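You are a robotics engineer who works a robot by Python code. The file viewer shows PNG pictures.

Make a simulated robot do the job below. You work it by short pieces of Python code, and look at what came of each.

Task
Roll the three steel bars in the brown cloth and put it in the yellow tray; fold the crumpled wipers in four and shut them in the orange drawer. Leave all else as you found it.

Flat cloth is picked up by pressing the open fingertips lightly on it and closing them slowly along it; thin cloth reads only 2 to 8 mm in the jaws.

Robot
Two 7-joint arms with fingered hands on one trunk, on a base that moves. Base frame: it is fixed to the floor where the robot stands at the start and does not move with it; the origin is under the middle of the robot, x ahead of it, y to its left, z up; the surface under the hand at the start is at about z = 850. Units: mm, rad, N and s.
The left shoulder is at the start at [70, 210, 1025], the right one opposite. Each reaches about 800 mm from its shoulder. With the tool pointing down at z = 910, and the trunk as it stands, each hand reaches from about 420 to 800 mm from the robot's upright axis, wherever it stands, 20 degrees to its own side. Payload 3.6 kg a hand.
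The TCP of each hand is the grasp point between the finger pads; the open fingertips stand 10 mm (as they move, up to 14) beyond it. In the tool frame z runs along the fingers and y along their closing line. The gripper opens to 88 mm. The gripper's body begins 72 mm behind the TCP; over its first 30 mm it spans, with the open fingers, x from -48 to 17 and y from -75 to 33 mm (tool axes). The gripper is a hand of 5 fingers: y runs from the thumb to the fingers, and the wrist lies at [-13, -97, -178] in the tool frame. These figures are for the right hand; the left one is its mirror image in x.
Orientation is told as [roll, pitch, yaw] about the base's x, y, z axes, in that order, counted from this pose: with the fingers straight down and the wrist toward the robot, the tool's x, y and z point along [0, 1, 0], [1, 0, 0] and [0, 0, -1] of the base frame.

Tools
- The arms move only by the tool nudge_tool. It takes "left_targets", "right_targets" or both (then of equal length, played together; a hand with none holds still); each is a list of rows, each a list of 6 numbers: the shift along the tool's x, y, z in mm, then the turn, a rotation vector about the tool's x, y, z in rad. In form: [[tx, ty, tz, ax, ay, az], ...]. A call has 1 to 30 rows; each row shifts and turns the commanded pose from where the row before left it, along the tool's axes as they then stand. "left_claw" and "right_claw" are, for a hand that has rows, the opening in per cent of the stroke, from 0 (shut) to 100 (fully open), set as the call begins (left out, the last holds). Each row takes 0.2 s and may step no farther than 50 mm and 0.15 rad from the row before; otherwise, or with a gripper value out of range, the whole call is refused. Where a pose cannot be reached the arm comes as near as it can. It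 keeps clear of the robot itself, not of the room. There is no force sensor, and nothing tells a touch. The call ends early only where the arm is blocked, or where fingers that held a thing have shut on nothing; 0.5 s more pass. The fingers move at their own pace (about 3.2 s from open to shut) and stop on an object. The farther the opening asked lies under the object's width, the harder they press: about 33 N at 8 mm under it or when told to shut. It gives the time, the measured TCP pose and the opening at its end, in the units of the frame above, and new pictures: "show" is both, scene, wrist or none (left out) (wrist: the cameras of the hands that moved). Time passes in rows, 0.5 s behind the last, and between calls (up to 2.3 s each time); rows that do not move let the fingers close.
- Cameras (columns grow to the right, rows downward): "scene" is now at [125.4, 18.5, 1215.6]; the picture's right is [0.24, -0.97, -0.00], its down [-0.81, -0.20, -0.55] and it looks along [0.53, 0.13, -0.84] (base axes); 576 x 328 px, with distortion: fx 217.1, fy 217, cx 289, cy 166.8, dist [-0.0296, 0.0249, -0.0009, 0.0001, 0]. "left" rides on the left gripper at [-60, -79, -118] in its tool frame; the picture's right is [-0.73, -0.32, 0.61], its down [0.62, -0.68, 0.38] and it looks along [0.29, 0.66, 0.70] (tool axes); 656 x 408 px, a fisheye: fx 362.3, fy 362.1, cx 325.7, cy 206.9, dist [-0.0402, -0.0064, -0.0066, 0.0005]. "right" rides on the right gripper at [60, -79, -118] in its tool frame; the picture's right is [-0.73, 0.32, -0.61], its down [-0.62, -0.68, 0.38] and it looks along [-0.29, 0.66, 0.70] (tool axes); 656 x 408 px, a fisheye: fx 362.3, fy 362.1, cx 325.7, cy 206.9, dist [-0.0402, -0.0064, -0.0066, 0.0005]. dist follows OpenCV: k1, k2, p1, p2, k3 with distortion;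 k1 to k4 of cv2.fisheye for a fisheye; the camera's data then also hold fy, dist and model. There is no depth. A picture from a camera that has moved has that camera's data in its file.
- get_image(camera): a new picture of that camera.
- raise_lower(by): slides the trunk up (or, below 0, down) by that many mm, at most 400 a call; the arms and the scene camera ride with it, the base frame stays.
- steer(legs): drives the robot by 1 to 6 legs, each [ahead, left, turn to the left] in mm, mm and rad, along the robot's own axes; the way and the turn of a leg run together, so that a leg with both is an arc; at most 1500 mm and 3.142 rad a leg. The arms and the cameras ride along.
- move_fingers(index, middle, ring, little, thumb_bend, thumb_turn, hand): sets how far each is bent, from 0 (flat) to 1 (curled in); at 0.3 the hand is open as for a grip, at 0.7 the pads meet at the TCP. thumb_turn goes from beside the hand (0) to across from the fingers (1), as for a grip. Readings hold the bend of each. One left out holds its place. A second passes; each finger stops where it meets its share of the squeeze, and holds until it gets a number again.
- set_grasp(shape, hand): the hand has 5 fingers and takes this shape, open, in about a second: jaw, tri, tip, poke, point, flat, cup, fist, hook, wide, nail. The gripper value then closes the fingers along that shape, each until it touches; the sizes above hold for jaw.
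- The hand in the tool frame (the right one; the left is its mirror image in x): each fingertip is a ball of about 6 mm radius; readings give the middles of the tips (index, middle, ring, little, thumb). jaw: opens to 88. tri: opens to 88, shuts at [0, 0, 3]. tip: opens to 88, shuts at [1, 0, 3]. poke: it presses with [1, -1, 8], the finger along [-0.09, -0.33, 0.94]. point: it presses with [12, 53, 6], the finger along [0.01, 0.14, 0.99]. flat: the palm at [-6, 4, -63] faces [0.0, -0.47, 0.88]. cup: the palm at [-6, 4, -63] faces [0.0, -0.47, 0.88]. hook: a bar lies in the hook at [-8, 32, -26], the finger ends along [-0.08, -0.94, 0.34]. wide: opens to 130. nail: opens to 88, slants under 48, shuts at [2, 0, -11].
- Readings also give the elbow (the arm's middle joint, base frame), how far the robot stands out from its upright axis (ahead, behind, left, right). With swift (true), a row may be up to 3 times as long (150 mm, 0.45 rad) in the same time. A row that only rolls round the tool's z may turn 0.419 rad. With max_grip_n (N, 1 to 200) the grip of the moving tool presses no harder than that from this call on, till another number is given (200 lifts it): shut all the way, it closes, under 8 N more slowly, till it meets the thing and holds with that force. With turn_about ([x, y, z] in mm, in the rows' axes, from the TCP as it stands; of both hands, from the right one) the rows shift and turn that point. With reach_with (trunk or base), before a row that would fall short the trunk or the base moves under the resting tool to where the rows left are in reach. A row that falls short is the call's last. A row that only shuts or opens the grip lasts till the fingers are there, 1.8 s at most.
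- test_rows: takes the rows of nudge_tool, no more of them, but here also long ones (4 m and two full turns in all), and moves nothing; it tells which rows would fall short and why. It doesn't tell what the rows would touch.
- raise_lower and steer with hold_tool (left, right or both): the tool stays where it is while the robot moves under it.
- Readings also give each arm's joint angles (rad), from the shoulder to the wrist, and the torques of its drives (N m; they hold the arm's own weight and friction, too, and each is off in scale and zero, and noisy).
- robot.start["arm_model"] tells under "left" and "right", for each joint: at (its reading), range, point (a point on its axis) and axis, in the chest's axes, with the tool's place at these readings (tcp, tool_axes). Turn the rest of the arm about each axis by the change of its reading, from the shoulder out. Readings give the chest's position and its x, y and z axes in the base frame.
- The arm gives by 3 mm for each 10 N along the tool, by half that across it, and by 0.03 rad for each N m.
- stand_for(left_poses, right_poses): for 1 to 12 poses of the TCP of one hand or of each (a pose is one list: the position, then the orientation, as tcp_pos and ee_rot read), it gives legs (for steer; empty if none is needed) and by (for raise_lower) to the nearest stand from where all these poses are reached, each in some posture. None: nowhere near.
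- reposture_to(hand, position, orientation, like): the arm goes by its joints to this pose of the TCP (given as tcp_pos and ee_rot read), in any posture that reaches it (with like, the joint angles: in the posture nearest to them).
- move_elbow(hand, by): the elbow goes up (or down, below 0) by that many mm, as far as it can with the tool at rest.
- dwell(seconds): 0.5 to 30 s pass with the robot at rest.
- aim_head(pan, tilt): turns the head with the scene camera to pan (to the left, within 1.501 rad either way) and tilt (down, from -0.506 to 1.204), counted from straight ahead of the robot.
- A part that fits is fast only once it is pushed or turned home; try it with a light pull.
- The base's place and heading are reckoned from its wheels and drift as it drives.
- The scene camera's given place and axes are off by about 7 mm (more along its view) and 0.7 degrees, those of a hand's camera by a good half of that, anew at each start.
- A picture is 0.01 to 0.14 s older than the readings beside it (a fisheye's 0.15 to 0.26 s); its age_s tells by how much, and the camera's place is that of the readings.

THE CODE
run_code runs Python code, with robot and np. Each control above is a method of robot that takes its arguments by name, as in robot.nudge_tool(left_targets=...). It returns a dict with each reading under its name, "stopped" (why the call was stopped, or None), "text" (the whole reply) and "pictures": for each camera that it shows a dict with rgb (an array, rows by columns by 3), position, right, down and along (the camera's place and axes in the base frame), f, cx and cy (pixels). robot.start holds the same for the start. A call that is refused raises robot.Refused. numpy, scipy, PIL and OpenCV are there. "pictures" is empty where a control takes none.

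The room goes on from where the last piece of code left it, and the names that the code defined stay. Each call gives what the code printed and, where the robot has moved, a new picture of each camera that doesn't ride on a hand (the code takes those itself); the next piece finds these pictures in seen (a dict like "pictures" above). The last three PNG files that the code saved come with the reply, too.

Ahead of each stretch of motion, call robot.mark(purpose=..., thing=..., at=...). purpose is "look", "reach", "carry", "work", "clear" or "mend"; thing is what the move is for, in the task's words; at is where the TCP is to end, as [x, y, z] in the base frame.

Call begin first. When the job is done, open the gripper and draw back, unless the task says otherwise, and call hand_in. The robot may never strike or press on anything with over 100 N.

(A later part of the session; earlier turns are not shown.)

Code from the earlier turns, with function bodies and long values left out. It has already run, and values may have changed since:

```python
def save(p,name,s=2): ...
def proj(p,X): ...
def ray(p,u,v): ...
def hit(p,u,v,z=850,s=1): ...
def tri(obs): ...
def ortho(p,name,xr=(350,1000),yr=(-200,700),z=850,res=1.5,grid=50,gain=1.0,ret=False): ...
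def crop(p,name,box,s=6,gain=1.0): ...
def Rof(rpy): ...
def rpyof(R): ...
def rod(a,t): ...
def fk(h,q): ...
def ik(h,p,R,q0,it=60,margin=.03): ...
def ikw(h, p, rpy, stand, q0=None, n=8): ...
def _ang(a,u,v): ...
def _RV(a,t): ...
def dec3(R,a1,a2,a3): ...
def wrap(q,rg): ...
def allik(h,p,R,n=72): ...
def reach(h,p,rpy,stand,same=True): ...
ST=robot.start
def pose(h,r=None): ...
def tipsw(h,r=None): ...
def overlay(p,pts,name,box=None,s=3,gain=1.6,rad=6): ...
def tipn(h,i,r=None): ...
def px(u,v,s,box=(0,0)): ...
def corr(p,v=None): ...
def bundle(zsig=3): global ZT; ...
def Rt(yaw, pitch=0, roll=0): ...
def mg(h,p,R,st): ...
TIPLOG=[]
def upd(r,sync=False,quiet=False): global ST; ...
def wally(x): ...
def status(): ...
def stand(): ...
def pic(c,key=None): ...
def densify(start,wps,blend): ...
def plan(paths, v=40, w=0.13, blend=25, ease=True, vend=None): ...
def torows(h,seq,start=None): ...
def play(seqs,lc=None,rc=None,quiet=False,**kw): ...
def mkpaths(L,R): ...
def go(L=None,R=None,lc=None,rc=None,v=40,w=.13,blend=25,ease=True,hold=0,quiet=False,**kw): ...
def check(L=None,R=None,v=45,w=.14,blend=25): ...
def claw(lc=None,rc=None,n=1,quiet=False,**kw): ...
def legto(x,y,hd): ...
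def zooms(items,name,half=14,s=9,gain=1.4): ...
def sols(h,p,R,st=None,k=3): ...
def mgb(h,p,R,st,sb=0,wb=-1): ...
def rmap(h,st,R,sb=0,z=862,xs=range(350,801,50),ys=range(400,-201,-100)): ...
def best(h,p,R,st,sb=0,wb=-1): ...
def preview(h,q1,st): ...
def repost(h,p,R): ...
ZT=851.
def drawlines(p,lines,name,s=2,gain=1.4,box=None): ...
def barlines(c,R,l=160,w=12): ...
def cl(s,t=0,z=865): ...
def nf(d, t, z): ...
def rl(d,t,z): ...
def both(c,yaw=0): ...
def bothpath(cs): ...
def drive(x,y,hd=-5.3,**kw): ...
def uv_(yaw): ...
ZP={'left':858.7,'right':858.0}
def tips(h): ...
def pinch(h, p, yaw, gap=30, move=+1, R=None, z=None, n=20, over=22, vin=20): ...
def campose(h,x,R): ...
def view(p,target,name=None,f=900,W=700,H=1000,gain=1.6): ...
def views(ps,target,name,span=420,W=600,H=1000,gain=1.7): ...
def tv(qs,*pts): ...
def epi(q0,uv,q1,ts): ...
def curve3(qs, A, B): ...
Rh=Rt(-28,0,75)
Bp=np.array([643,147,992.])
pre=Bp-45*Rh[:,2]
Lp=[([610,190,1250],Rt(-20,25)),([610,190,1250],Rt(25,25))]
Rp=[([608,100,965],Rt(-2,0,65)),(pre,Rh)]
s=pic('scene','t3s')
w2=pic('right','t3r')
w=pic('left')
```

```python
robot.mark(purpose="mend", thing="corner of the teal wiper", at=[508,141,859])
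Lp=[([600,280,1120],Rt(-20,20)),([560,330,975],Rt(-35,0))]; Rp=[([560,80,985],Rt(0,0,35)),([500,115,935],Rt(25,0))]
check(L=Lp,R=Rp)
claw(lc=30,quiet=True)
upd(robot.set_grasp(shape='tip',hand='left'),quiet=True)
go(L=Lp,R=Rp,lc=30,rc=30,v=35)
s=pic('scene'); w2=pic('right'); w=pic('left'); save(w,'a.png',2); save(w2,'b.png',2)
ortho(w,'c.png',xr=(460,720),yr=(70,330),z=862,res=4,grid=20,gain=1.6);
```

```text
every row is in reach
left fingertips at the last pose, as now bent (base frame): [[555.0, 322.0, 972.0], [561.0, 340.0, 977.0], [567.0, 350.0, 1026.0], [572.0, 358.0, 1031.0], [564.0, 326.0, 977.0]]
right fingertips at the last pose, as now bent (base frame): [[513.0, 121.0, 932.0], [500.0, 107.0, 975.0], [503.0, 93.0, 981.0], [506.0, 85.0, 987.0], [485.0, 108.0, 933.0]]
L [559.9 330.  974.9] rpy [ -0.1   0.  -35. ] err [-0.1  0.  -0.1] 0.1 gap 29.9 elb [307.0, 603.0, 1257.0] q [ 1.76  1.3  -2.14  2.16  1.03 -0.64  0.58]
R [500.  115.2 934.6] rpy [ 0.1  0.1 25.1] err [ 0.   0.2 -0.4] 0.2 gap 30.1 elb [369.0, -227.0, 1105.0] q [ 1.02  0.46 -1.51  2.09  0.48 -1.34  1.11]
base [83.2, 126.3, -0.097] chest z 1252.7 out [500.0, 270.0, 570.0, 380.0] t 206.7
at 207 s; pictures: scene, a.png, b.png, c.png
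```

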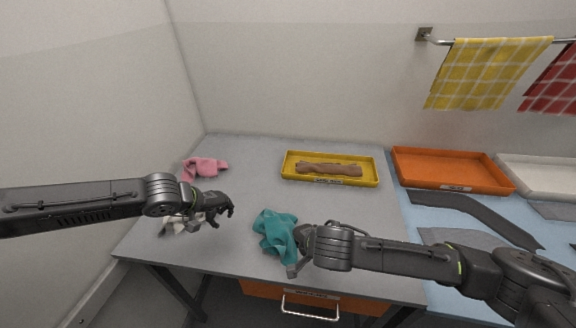

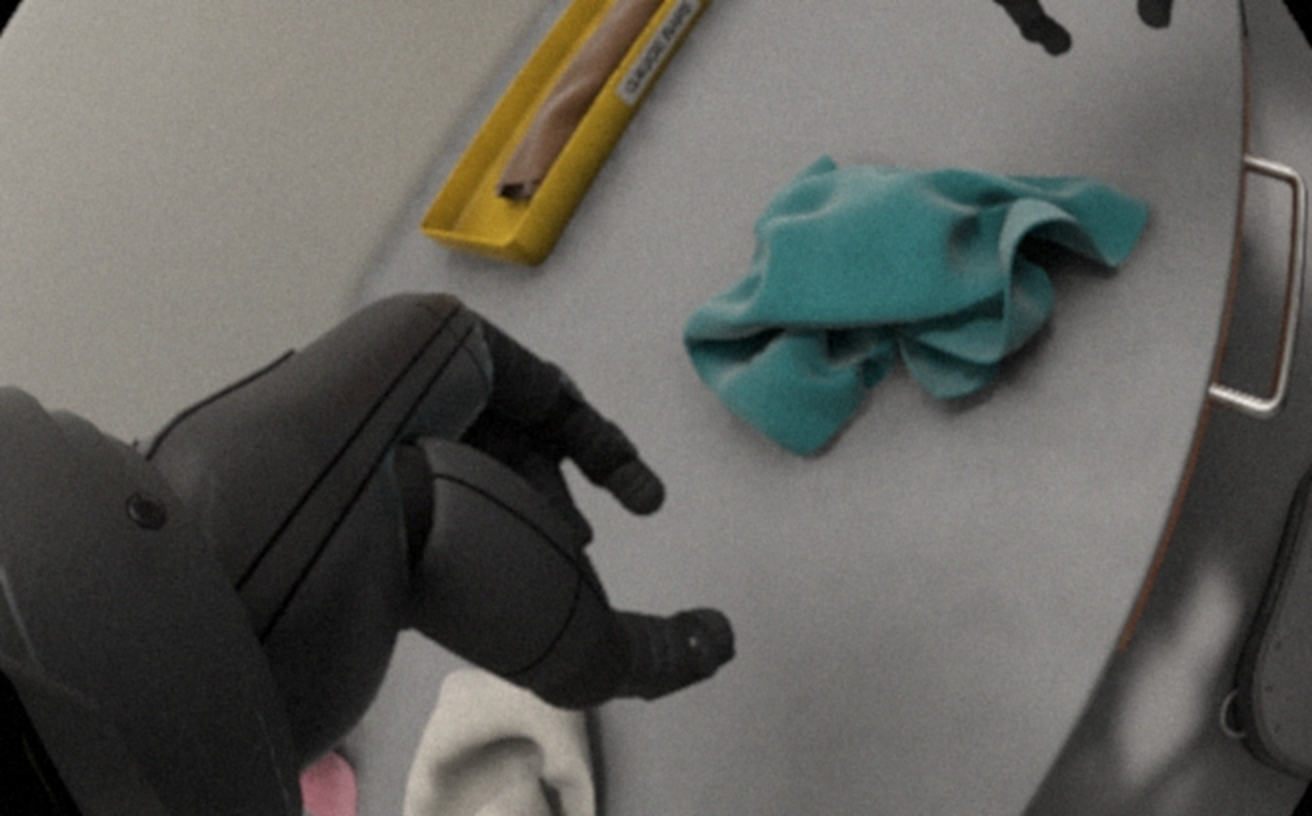

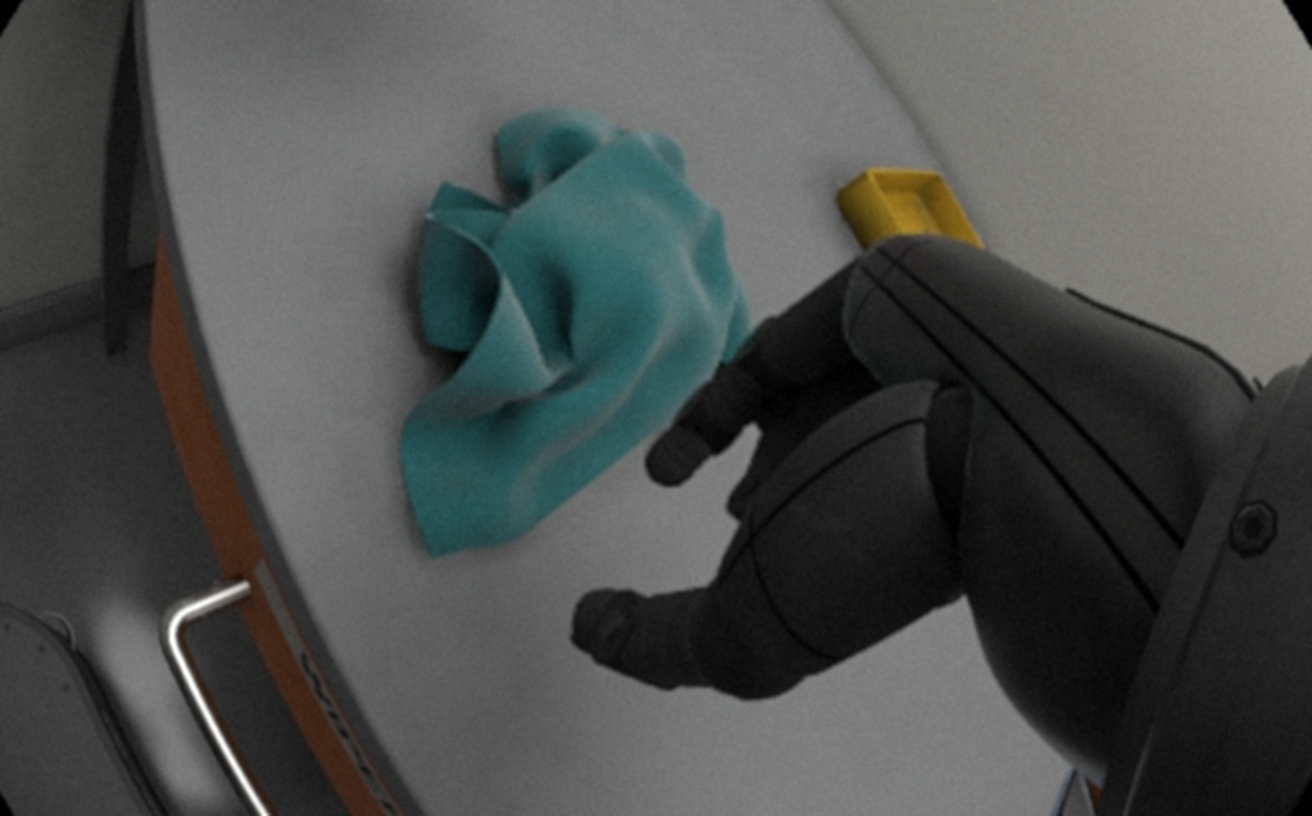

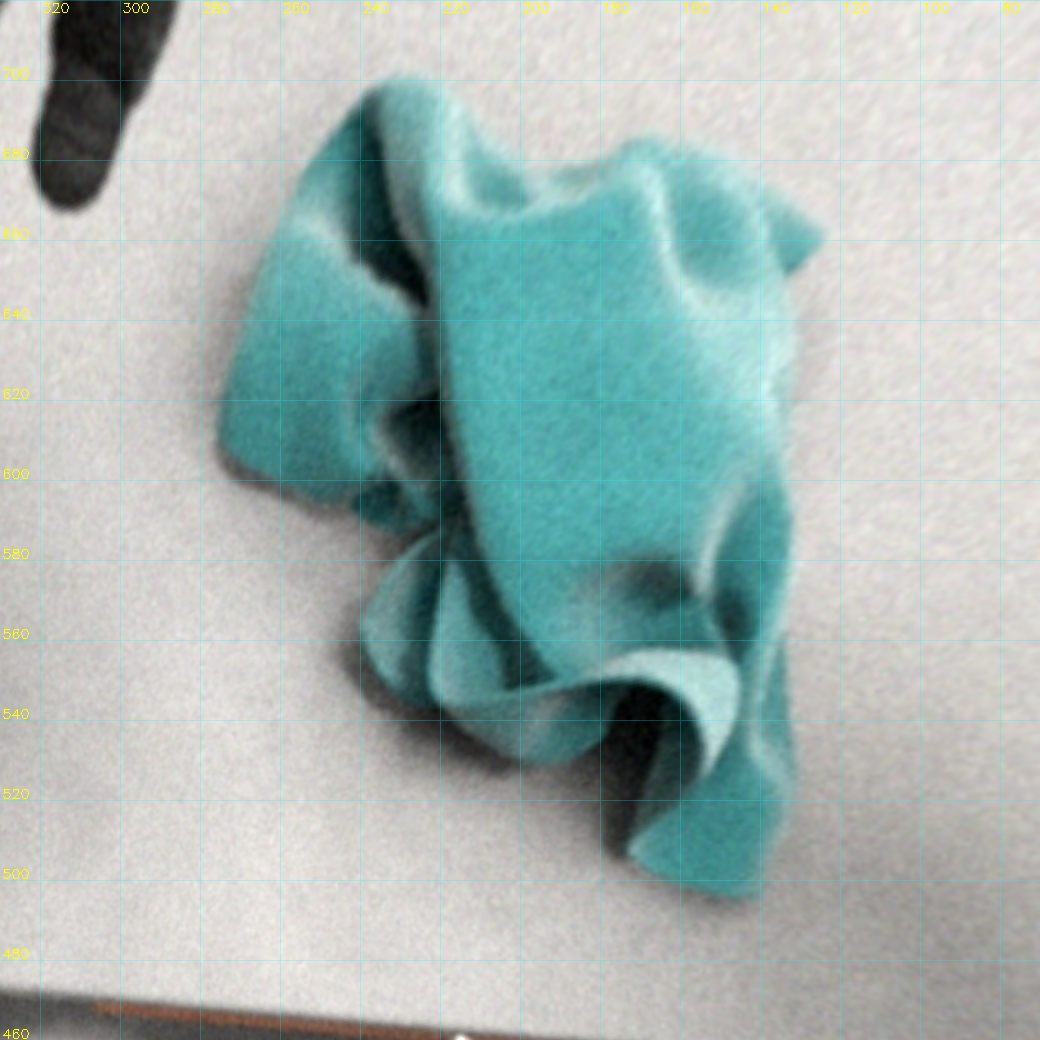

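```python
ortho(w2,'a.png',xr=(460,600),yr=(90,260),z=853,res=6,grid=10,gain=1.9);
print(tri([(w,1149,206,2),(w2,433,558,2)]))
```

```text
(array([496.4, 133.2, 849.9]), [0.8, 0.8])
at 207 s; pictures: a.png
```

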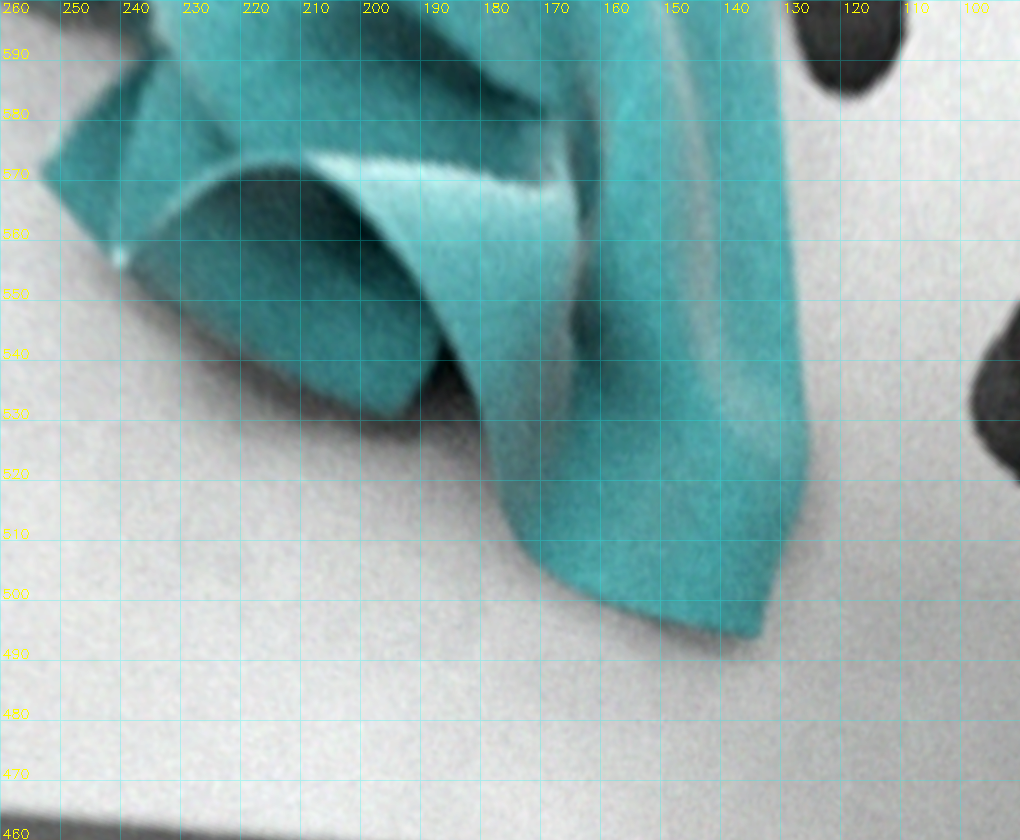

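```python
check(R=[([514.5,145,880],Rt(30)),([525,151,858],Rt(30))])
pinch('right',(514.5,145),30,gap=30,move=1,n=14)
go(R=[([524,150,875],None,8),([520,146,900],None,12)])
print(tips('right'))
w2=pic('right'); w=pic('left'); crop(w2,'a.png',(150,100,450,380),4,2); crop(w,'b.png',(420,0,656,200),5,2)
```

```text
every row is in reach
right fingertips at the last pose, as now bent (base frame): [[542.0, 160.0, 855.0], [526.0, 143.0, 898.0], [530.0, 129.0, 904.0], [534.0, 121.0, 910.0], [506.0, 139.0, 856.0]]
down [514.0, 144.8, 860.7] gap 30.6
shut [525.5, 152.5, 860.9] [[2.1, 1.8, 3.0], [-7.6, -2.5, -42.0], [-3.4, -3.0, 2.0]]
L [559.9 329.9 975. ] rpy [ -0.1   0.  -35. ] err [-0.1 -0.1  0. ] 0.1 gap 29.9 elb [307.0, 603.0, 1258.0] q [ 1.76  1.3  -2.14  2.16  1.03 -0.64  0.58]
R [519.2 144.7 899.3] rpy [-0.4 -0.1 30. ] err [-0.8 -1.3 -0.7] 0.4 gap 0.0 elb [378.0, -200.0, 1098.0] q [ 1.02  0.37 -1.57  1.91  0.47 -1.19  1.03]
base [83.2, 126.3, -0.097] chest z 1253.4 out [500.0, 270.0, 570.0, 340.0] t 214.1
[[4.3, -1.1, 1.9], [-7.4, -2.8, -39.7], [-5.5, 0.2, 0.8]]
at 214 s; pictures: scene, a.png, b.png
```

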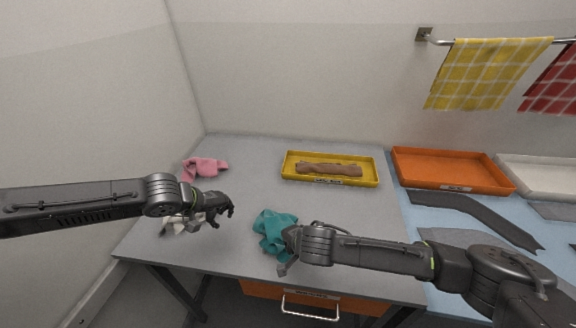

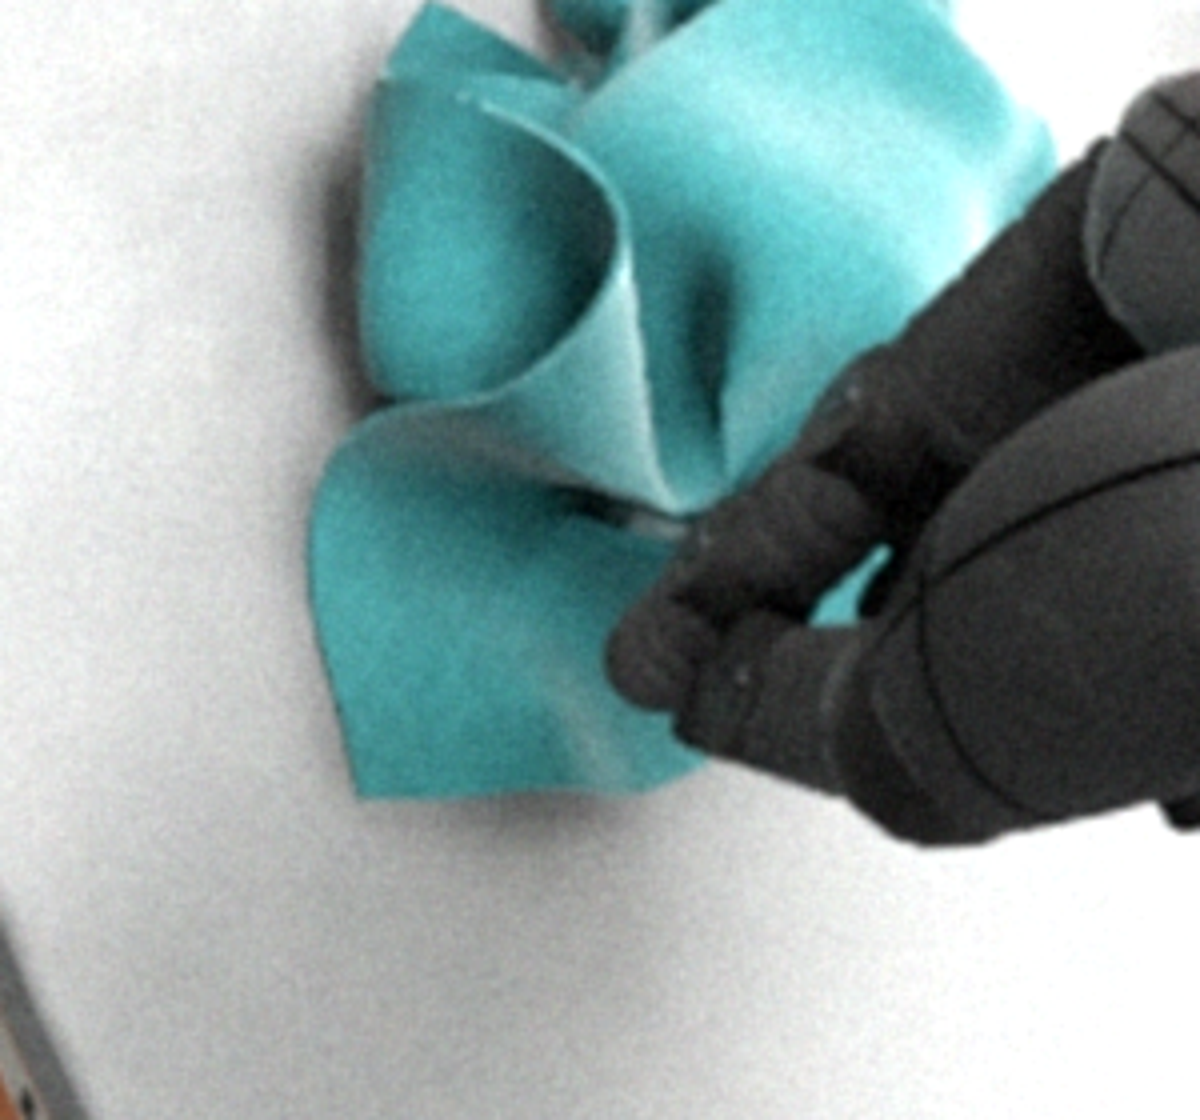

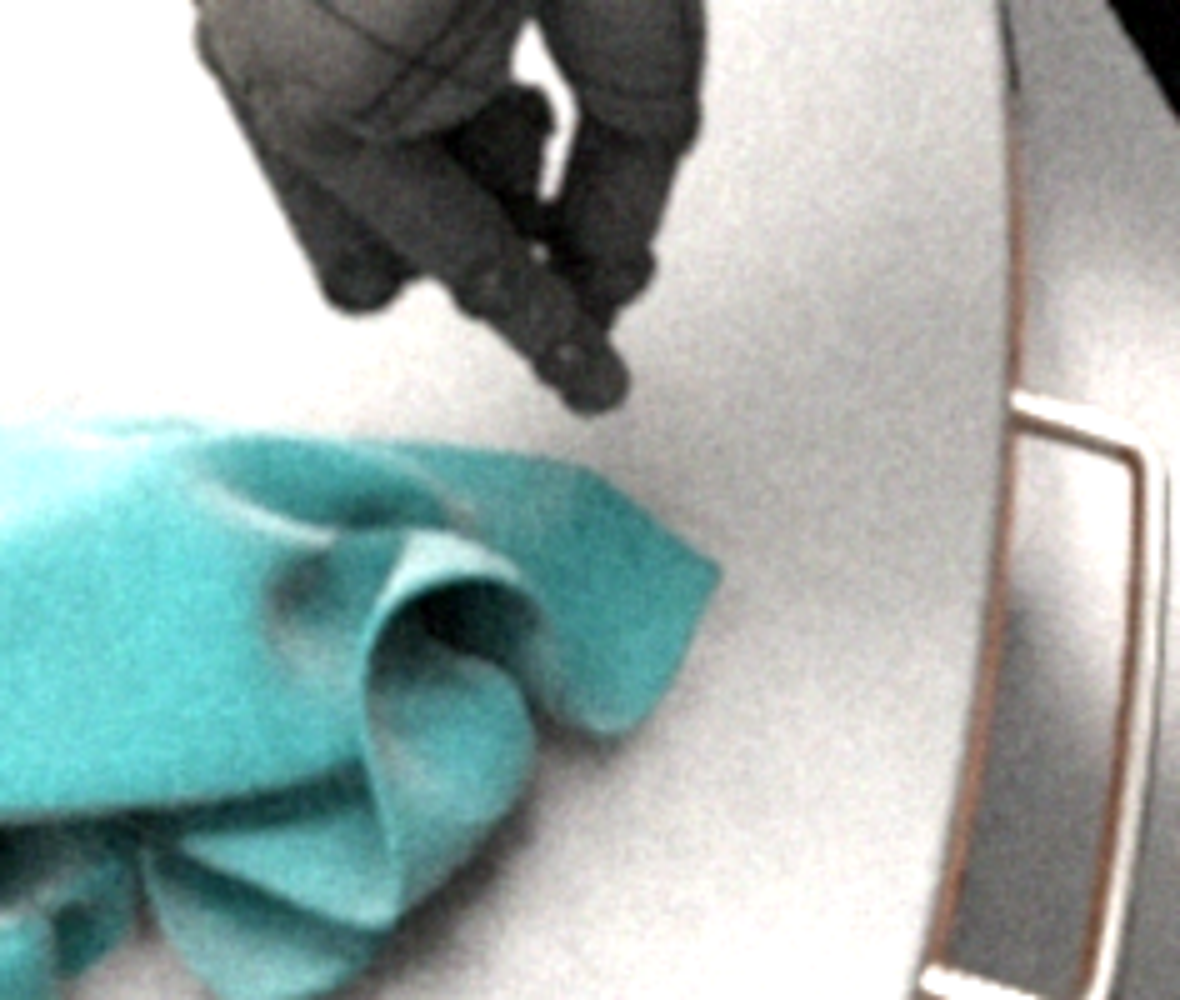

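```python
last={}
for h,sh,g,t,b in TIPLOG:
    key=(sh,g,t[[0,1,4]].round(1).tolist())
    if g<10 and last.get(h)!=key: print(h[0],sh,g,key[2],b)
    last[h]=key
print(ST['text'][:1500])
```

```text
r tri 6.4 [[7.1, 8.7, 2.3], [-6.8, 8.5, 2.6], [0.4, -11.6, 2.1]] [0.67, 0.68, 0.98, 0.99, 0.65, 1.0]
r tri 6.0 [[7.1, 8.7, 2.3], [-7.3, 9.3, 3.1], [-0.5, -9.9, 1.8]] [0.67, 0.67, 1.0, 1.0, 0.65, 1.0]
r tri 5.8 [[7.1, 8.7, 2.3], [-7.3, 9.3, 3.1], [-0.5, -11.4, 1.6]] [0.67, 0.67, 1.0, 1.0, 0.65, 1.0]
r tri 6.7 [[5.7, 9.5, 3.6], [-7.0, 8.8, 1.6], [0.8, -10.7, 2.5]] [0.67, 0.68, 1.0, 1.0, 0.65, 1.0]
r tri 6.7 [[5.9, 9.2, 2.5], [-7.0, 8.8, 1.6], [-0.5, -10.8, 1.6]] [0.67, 0.68, 1.0, 1.0, 0.65, 1.0]
l tri 7.6 [[-7.0, 11.5, 3.6], [7.8, 10.4, 1.5], [-3.5, -9.7, 2.3]] [0.66, 0.68, 0.98, 1.0, 0.65, 1.0]
l tri 7.6 [[-6.8, 9.4, 2.7], [8.0, 10.4, 3.3], [0.3, -10.0, 2.0]] [0.67, 0.67, 1.0, 1.0, 0.65, 1.0]
r tri 6.7 [[6.3, 8.6, 2.5], [-6.6, 10.8, 1.4], [-2.5, -11.5, 2.0]] [0.69, 0.68, 1.0, 1.0, 0.65, 1.0]
l tri 7.6 [[-6.8, 9.4, 2.7], [7.4, 9.5, 3.3], [0.3, -10.0, 2.0]] [0.67, 0.67, 1.0, 1.0, 0.65, 1.0]
r tri 6.2 [[8.1, 7.6, 1.2], [-6.6, 10.8, 1.4], [-2.5, -10.9, 2.0]] [0.7, 0.67, 1.0, 1.0, 0.65, 1.0]
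l tri 7.4 [[-5.6, 10.7, 3.1], [7.6, 3.5, 0.0], [-10.3, -9.2, 2.0]] [0.66, 0.72, 1.0, 1.0, 0.66, 0.96]
r tri 6.4 [[7.6, 9.0, 2.9], [-6.9, 7.4, 1.5], [2.7, -11.8, 2.0]] [0.68, 0.7, 1.0, 1.0, 0.65, 1.0]
l tri 8.5 [[-6.3, 9.3, 1.4], [7.4, 9.5, 1.7], [0.9, -11.6, 2.8]] [0.69, 0.68, 1.0, 1.0, 0.66, 1.0]
r tri 6.4 [[7.6, 9.0, 2.9], [-6.9, 7.4, 1.5], [1.2, -12.8, 2.2]] [0.68, 0.69, 1.0, 1.0, 0.65, 1.0]
l tri 9.2 [[-7.2, 10.4, 2.9], [6.8, 9.1, 1.4], [-0.7, -11.5, 3.2]] [0.67, 0.68, 1.0, 1.0, 0.66, 1.0]
r tri 6.2 [[8.2, 6.7, 2.9], [-7.3, 9.7, 2.4], [-2.8, -10.7, 2.5]] [0.7, 0.67, 1.0, 1.0, 0.65, 1.0]
r tri 5.8 [[8.5, 8.9, 2.4], [-6.9, 7.9, 2.8], [2.5, -11.7, 2.4]] [0.68, 0.7, 1.0, 1.0, 0.65, 1.0]
r tri 8.1 [[6.8, 9.4, 2.2], [-6.4, 9.5, 1.8], [0.7, -11.7, 2.9]] [0.68, 0.68, 1.0, 1.0, 0.66, 1.0]
r tri 8.5 [[6.8, 9.4, 2.2], [-7.4, 9.9, 2.6], [0.7, -11.7, 2.9]] [0.68, 0.67, 1.0, 1.0, 0.66, 1.0]
l tri 8.5 [[-6.9, 7.3, 3.0], [7.9, 7.7, 2.5], [-0.6, -13.1, 2.6]] [0.68, 0.68, 0.99, 1.0, 0.63, 1.0]
l tri 8.3 [[-6.9, 7.3, 3.0], [7.9, 7.7, 2.5], [0.2, -13.5, 2.1]] [0.68, 0.68, 1.0, 1.0, 0.63, 1.0]
l tri 8.3 [[-6.9, 7.3, 3.0], [8.4, 6.6, 3.3], [0.2, -13.5, 2.1]] [0.68, 0.69, 1.0, 1.0, 0.63, 1.0]
l tri 0.0 [[-6.8, 1.9, 2.6], [6.3, 3.3, 3.9], [0.1, -8.5, 2.6]] [0.7, 0.71, 0.98, 1.0, 0.7, 1.0]
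r tri 0.0 [[5.9, 2.4, 3.5], [-7.6, 6.1, 2.5], [-2.2, -5.8, 3.0]] [0.7, 0.7, 0.99, 1.0, 0.7, 1.0]
l tri 0.0 [[-6.8, 1.9, 2.6], [6.3, 3.3, 3.9], [0.9, -8.3, 3.1]] [0.7, 0.71, 1.0, 1.0, 0.7, 1.0]
r tri 0.0 [[5.9, 2.4, 3.5], [-6.6, 5.5, 2.8], [-3.1, -5.2, 3.3]] [0.7, 0.7, 1.0, 1.0, 0.7, 1.0]
r tri 0.0 [[5.3, 2.4, 4.2], [-6.8, 5.0, 4.3], [-3.1, -5.2, 3.3]] [0.7, 0.7, 1.0, 1.0, 0.7, 1.0]
l tri 0.0 [[-6.9, -4.1, 1.3], [7.4, 2.0, 3.9], [1.3, -3.9, 4.1]] [0.72, 0.71, 0.98, 0.99, 0.7, 1.0]
r tri 0.0 [[8.6, 1.1, 3.1], [-7.3, 0.6, 4.1], [-0.7, -7.6, 2.9]] [0.7, 0.71, 0.98, 0.99, 0.7, 1.0]
l tri 0.0 [[-8.9, 0.7, 3.4], [8.7, -0.5, 1.0], [-0.1, 0.8, 0.4]] [0.7, 0.72, 0.98, 0.99, 0.73, 1.0]
r tri 0.0 [[7.3, 0.3, 3.1], [-7.3, 0.6, 4.1], [-0.7, -7.6, 2.9]] [0.7, 0.71, 1.0, 1.0, 0.7, 1.0]
l tri 0.0 [[-9.6, 1.7, 2.9], [7.2, 3.9, 3.9], [0.8, -7.9, 4.6]] [0.7, 0.7, 0.99, 1.0, 0.7, 1.0]
l tri 0.0 [[-7.2, 1.4, 2.5], [7.2, 3.9, 3.9], [0.8, -7.9, 4.6]] [0.7, 0.7, 1.0, 1.0, 0.7, 1.0]
l tri 0.0 [[-9.1, 1.3, 3.0], [7.2, 3.9, 3.9], [0.6, -7.5, 3.6]] [0.7, 0.7, 1.0, 1.0, 0.7, 1.0]
r tri 0.0 [[8.5, -0.2, 3.0], [-7.3, 0.6, 4.1], [-0.7, -7.6, 2.9]] [0.7, 0.71, 1.0, 1.0, 0.7, 1.0]
l tri 0.0 [[-7.2, 3.4, 4.2], [6.7, 3.6, 5.0], [-0.3, -5.6, 4.6]] [0.69, 0.7, 0.95, 0.96, 0.32, 1.0]
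l tri 0.0 [[-8.9, 0.0, 2.8], [8.1, 2.2, 3.3], [-2.2, 2.8, 2.4]] [0.71, 0.71, 1.0, 1.0, 0.7, 1.0]
l tri 0.0 [[-10.0, -0.7, 2.6], [7.3, 0.3, 2.8], [-2.2, 3.6, 1.3]] [0.71, 0.72, 1.0, 1.0, 0.7, 1.0]
l tri 0.0 [[-10.0, -0.7, 2.6], [7.7, -0.8, 2.4], [-2.2, 3.6, 1.3]] [0.71, 0.72, 1.0, 1.0, 0.7, 1.0]
l tri 0.0 [[-8.7, 0.7, 3.0], [8.9, -4.8, -1.9], [0.0, 5.9, -2.1]] [0.7, 0.75, 0.99, 0.99, 0.76, 1.0]
r tip 0.0 [[2.1, 1.8, 3.0], [-7.6, -2.5, -42.0], [-3.4, -3.0, 2.0]] [0.7, 0.95, 0.96, 0.98, 0.7, 1.0]
r tip 0.0 [[4.3, -1.1, 1.9], [-7.4, -2.8, -39.7], [-5.5, 0.2, 0.8]] [0.71, 0.93, 0.95, 0.96, 0.7, 1.0]
clock: 214.1
left_tcp_pos: [559.9, 329.9, 975.0]
left_ee_rot: [-0.002, 0.0, -0.611]
left_finger_gap: 29.9
left_shape: tip
left_bend: [0.56, 0.93, 0.95, 0.97, 0.56, 1.0]
left_fingertips: [[-0.9, 20.5, 3.0], [7.8, -2.6, -38.6], [20.7, -6.3, -46.1], [30.8, -7.2, -52.4], [0.1, -21.5, 2.4]]
left_joint angles: [1.761, 1.302, -2.14, 2.159, 1.031, -0.641, 0.585]
left_joint torques: [7.08, -1.68, 5.67, 0.34, -0.08, 0.43, 0.03]
left_elbow: [307.0, 603.0, 1258.0]
right_tcp_pos: [519.2, 144.7, 899.3]
right_ee_rot: [-0.007, -0.002, 0.524]
right_finger_gap: 0.0
right_shape: tip
right_bend: [0.71, 0.93, 0.95, 0.96, 0.7, 1.0]
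right_fingertips: [[4.3, -1.1, 1.9], [-7.4, -2.8, -39.7], [-21.0, -5.7, -46.7], [-30.5, -6.6, -52.0], [-5.5, 0.2, 0.8]]
right_joint angles: [1.018, 0.368, -1.567, 1.908, 0.468, -1.189, 1.033]
right_joint torques: [11.34, -1.61, 5.82, 1.75, -0.36, 0.18, -0.06]
right_elbow: [378.0, -200.0, 1098.0]
right joints allow a turn about the tool's z of: [0.349, -2.618]
trunk travel left (down, up): [-789.0, 151.0]
robot x, y, heading: [83.2, 126.3, -0.097]
stands out: [500.0, 270.0, 570.0, 340.0]
chest position: [87.8, 123.6, 1253.4]
chest axes: [[0.9955, -0.0949, -0.0024], [0.0949, 0.9955, -0.0011], [0.0025, 0.0009, 1.0]]
head pan, tilt: [0.15, 0.719]
at 214 s; pictures: none, as the robot has not moved
```

```python
import inspect
status()
ps=pic('scene'); pl=pic('left'); pr=pic('right')
save(ps,'s.png',2); save(pl,'l.png',2); save(pr,'r.png',2)
```

```text
L [559.9 329.9 975. ] rpy [ -0.1   0.  -35. ] err [-0.1 -0.1  0. ] 0.1 gap 29.9 elb [307.0, 603.0, 1258.0] q [ 1.76  1.3  -2.14  2.16  1.03 -0.64  0.58]
R [519.2 144.7 899.3] rpy [-0.4 -0.1 30. ] err [-0.8 -1.3 -0.7] 0.4 gap 0.0 elb [378.0, -200.0, 1098.0] q [ 1.02  0.37 -1.57  1.91  0.47 -1.19  1.03]
base [83.2, 126.3, -0.097] chest z 1253.4 out [500.0, 270.0, 570.0, 340.0] t 214.1
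at 214 s; pictures: s.png, l.png, r.png
```

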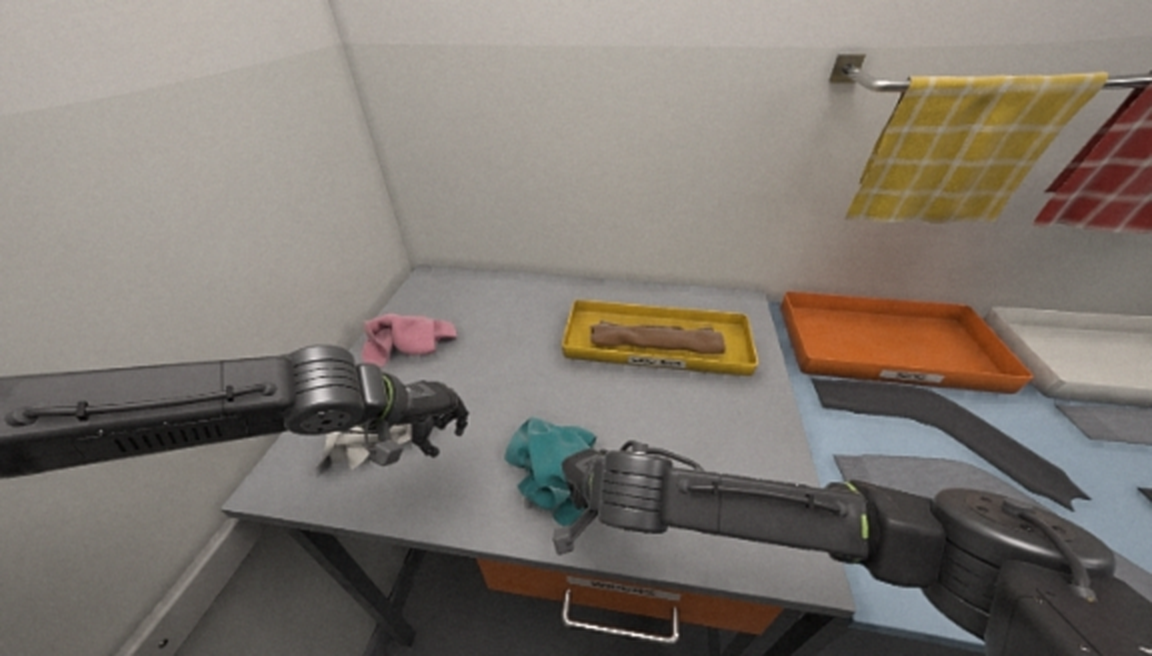

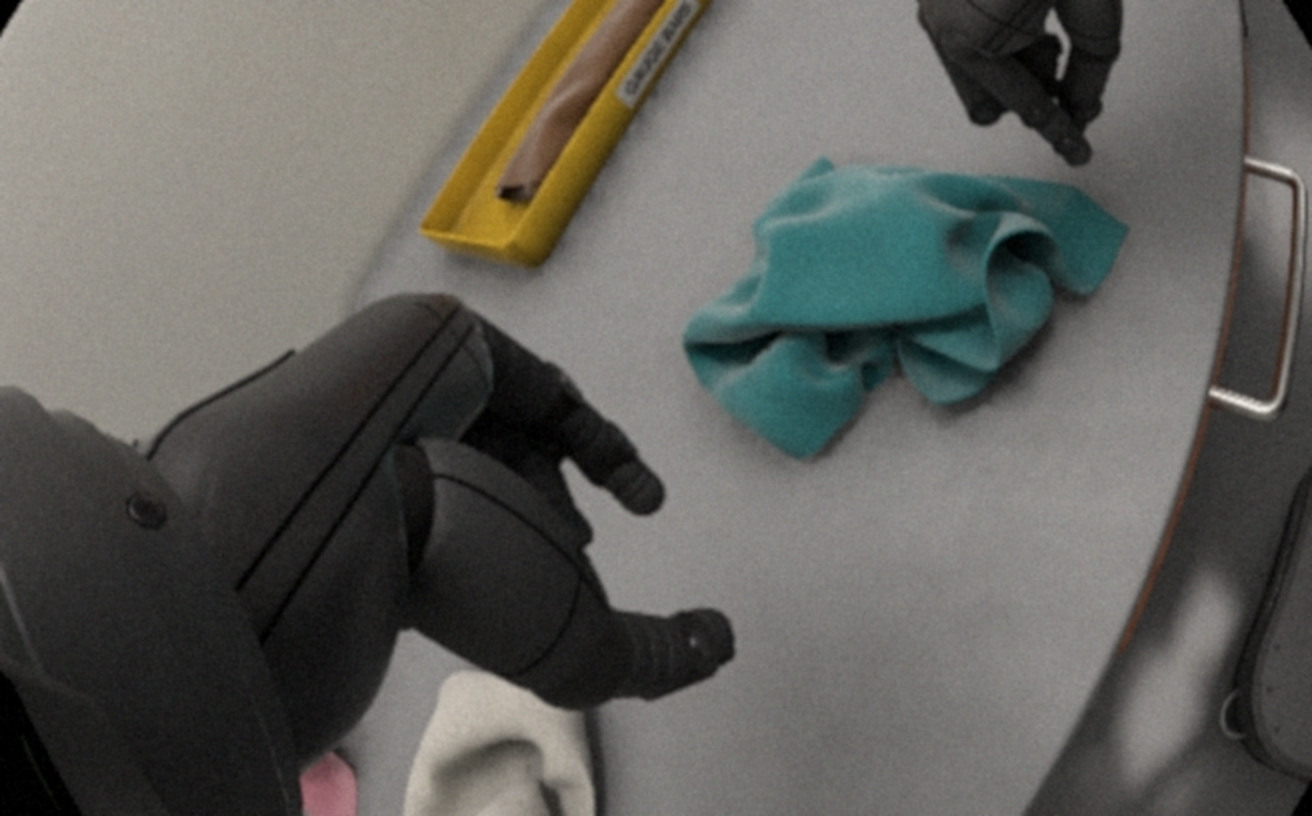

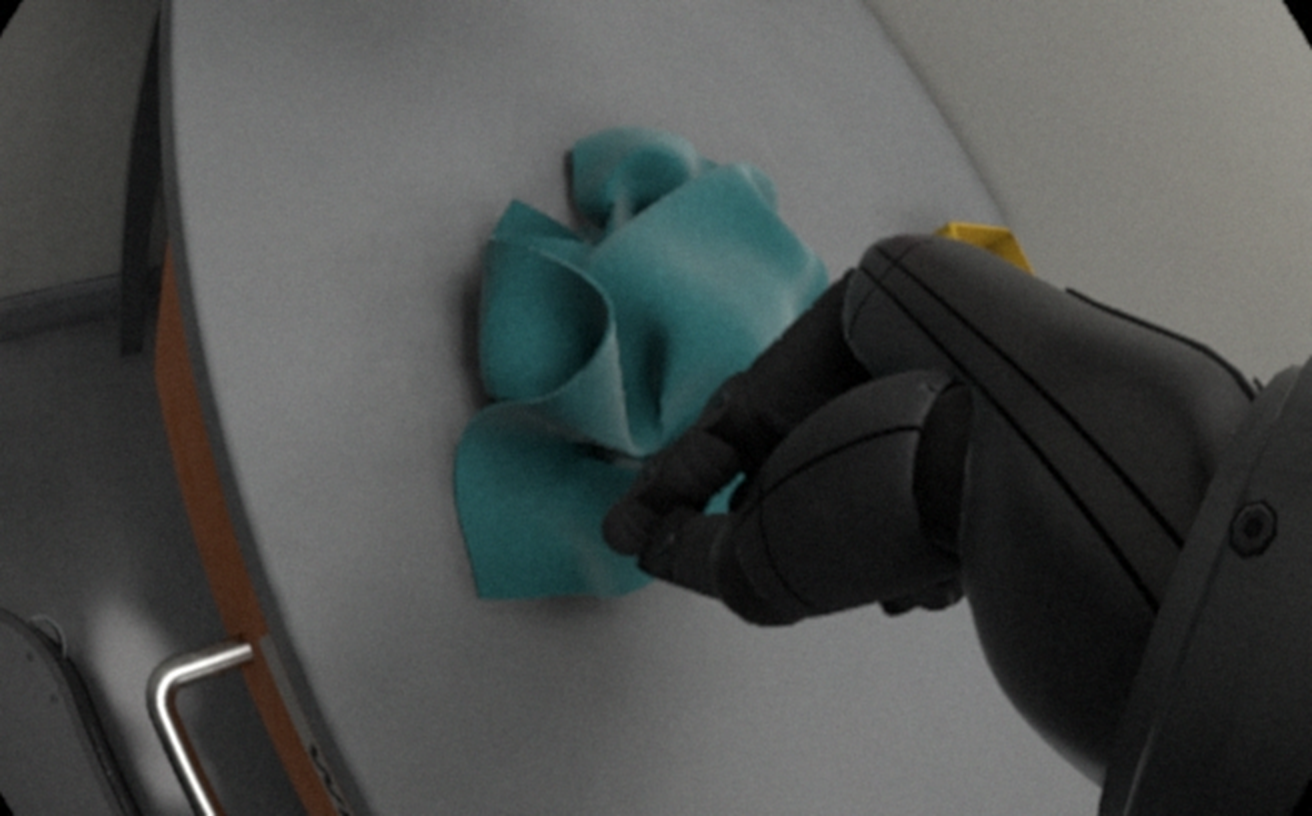

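```python
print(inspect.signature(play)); 
last=None
for h,sh,g,t,b in TIPLOG:
    if g<14:
        key=(h,sh,round(g,1),tuple(np.round(t[[0,1,4]]).astype(int).ravel()))
        if key!=last: print(h[0],sh,g,np.round(t[[0,1,2,4]],1).tolist(),b)
        last=key
print(ST['text'][:3000])
```

```text
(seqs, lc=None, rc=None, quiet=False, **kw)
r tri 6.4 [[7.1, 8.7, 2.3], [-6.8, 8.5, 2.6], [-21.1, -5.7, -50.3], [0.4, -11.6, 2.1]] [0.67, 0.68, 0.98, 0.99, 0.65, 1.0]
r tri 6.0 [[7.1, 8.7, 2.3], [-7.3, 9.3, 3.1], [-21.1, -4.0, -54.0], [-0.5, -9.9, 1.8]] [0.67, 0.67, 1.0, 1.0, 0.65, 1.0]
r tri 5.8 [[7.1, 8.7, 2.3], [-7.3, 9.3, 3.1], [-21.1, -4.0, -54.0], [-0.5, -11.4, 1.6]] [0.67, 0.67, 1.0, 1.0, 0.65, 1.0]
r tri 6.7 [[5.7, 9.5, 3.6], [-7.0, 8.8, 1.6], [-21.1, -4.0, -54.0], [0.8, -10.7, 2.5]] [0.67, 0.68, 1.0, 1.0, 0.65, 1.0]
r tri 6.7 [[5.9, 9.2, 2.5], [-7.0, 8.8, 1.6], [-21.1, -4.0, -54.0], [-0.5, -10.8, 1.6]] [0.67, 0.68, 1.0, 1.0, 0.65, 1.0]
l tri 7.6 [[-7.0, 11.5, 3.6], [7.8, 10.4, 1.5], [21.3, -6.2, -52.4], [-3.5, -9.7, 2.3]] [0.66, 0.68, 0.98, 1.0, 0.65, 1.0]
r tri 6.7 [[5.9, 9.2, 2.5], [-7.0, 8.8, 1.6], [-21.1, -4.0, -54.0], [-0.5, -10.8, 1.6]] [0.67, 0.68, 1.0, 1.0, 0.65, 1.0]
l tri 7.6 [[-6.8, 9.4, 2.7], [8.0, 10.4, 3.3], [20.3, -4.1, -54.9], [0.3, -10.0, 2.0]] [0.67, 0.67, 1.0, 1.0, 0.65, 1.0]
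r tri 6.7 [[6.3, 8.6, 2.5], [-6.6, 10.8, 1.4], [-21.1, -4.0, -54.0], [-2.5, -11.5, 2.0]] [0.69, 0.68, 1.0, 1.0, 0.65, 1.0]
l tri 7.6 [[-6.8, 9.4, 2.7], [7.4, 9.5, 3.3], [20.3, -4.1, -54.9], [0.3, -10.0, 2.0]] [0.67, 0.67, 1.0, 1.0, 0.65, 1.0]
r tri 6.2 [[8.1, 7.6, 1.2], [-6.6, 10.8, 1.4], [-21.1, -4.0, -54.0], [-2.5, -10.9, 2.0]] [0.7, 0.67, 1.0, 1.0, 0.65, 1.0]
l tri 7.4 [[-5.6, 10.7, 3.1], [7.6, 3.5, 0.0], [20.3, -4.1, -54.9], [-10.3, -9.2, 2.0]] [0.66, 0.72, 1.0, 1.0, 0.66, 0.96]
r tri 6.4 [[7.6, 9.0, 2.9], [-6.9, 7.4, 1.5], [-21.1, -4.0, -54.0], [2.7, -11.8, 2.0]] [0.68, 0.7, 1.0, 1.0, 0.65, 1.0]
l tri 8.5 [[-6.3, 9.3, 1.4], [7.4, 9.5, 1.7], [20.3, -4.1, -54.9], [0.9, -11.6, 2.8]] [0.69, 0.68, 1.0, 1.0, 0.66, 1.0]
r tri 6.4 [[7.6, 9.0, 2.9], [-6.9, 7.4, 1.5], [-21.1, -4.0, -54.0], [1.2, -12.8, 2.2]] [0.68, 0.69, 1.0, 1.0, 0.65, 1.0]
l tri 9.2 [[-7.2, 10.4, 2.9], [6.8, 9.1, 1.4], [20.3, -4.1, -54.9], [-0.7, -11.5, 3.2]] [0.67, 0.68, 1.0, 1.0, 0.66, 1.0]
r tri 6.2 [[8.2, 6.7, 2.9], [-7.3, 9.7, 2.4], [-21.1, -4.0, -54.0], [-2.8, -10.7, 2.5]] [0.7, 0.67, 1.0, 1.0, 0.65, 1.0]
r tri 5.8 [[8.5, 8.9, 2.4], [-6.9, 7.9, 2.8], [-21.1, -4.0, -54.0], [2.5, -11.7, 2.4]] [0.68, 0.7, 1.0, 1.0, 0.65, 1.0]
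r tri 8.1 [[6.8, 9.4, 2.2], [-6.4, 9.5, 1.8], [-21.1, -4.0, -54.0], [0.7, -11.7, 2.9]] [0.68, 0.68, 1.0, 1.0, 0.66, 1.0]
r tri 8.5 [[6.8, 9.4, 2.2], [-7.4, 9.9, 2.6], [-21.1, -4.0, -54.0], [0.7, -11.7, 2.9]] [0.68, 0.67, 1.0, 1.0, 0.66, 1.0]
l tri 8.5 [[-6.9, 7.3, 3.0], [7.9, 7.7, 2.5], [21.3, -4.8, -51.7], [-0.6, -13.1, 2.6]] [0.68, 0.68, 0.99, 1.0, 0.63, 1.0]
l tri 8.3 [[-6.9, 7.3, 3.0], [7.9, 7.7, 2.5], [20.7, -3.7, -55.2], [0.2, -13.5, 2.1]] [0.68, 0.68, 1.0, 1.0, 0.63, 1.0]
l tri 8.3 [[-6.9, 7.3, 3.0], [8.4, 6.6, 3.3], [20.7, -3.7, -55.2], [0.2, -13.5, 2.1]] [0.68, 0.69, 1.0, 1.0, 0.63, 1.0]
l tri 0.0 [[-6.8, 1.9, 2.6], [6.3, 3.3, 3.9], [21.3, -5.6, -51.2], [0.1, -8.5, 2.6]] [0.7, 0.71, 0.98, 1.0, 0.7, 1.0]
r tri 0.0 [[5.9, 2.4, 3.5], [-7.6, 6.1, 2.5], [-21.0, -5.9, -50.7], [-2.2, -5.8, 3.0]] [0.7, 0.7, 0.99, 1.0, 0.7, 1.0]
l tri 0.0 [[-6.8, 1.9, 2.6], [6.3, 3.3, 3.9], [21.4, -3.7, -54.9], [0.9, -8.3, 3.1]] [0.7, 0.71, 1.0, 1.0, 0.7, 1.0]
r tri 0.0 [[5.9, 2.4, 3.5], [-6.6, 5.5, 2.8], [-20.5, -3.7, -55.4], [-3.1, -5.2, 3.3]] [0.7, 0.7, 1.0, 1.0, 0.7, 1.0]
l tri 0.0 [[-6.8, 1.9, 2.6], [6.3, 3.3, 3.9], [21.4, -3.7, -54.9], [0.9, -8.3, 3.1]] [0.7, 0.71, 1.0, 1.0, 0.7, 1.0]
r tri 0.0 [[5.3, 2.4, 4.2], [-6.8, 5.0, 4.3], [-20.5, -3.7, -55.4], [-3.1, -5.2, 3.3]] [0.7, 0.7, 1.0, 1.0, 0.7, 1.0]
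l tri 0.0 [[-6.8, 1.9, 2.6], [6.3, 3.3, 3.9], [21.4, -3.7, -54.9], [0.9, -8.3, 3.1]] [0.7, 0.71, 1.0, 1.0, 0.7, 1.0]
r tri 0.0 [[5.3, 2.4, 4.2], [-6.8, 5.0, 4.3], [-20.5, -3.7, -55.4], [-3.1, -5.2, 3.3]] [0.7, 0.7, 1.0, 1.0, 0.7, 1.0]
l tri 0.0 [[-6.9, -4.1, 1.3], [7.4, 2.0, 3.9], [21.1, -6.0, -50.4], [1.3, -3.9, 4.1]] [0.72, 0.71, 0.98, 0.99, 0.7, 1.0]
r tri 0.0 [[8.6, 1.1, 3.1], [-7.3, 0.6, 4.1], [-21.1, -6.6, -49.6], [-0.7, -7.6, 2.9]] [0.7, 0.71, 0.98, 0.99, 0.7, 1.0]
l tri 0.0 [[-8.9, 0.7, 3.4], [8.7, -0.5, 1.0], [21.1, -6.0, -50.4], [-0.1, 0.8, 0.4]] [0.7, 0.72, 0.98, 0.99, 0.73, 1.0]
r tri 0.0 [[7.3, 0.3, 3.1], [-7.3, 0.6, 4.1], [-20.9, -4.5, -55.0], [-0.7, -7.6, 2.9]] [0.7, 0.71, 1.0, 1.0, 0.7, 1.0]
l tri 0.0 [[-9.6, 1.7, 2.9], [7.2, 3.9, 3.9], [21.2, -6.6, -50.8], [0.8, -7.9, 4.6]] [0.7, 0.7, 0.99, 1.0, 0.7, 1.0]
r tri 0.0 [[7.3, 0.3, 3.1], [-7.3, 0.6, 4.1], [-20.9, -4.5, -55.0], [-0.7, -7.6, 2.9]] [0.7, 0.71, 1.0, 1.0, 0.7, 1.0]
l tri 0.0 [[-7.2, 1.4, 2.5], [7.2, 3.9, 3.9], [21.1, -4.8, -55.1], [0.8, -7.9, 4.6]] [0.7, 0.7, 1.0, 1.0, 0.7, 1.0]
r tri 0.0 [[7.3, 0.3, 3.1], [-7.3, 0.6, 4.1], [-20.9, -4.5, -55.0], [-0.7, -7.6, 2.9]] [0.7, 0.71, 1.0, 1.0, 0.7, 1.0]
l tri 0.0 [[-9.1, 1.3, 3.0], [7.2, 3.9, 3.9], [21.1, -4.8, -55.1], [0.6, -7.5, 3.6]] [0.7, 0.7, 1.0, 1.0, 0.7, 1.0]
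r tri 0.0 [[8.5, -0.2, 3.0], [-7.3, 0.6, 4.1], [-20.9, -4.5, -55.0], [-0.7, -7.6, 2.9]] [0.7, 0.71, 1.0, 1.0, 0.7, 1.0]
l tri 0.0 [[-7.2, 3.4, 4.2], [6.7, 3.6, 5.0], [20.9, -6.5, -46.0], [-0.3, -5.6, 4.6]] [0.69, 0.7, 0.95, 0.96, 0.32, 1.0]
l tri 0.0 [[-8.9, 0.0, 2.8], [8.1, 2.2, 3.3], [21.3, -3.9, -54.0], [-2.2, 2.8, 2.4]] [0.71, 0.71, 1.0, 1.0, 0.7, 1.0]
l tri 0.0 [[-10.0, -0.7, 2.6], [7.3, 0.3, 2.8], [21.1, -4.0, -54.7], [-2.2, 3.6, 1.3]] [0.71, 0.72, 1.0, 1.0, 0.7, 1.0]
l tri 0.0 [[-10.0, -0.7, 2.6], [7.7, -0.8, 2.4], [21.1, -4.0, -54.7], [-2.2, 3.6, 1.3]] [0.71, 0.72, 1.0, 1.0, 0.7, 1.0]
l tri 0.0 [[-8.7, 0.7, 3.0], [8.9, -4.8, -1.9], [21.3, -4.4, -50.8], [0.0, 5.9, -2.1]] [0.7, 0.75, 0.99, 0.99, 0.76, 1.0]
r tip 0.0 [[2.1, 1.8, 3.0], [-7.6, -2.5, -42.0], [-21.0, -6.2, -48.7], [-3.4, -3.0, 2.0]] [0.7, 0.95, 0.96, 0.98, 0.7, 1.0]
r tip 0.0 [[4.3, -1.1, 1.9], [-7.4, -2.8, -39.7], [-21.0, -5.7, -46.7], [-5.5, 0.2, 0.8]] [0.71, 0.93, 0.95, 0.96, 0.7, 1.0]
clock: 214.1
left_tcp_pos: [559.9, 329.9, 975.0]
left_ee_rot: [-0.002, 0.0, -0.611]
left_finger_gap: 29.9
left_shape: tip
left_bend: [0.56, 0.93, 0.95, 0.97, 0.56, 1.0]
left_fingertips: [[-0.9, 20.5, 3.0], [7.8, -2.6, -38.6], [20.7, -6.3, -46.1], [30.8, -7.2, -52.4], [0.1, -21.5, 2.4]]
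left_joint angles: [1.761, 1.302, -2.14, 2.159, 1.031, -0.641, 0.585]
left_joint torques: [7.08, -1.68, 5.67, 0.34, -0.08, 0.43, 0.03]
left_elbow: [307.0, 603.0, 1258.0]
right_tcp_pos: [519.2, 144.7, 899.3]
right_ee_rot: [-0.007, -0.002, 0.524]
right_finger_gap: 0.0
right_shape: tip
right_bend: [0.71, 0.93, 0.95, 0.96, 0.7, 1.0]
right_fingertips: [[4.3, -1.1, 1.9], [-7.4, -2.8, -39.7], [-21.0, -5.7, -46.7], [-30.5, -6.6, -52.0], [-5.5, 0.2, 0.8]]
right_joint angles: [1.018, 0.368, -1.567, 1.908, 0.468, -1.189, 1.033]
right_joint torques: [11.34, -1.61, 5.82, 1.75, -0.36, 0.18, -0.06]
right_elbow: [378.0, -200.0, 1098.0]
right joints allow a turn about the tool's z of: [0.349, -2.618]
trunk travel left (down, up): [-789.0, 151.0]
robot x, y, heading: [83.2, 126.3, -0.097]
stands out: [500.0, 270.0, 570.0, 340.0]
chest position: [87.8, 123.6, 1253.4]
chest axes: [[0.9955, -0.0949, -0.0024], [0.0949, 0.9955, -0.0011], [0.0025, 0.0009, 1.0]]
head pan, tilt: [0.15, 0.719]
at 214 s; pictures: none, as the robot has not moved
```

```python
print(stand(), ZP, ZT)
ortho(ps,'o1.png',xr=(430,1030),yr=(50,700),z=860,res=1.6,gain=1.3)
ortho(pl,'o2.png',xr=(460,740),yr=(80,320),z=858,res=4,gain=1.5,grid=20)
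ortho(pr,'o3.png',xr=(460,740),yr=(80,320),z=858,res=4,gain=1.8,grid=20)
```

```text
(83.2, 126.3, -0.097, 1253.4) {'left': 858.7, 'right': 858.0} 851.0
at 214 s; pictures: o1.png, o2.png, o3.png
```

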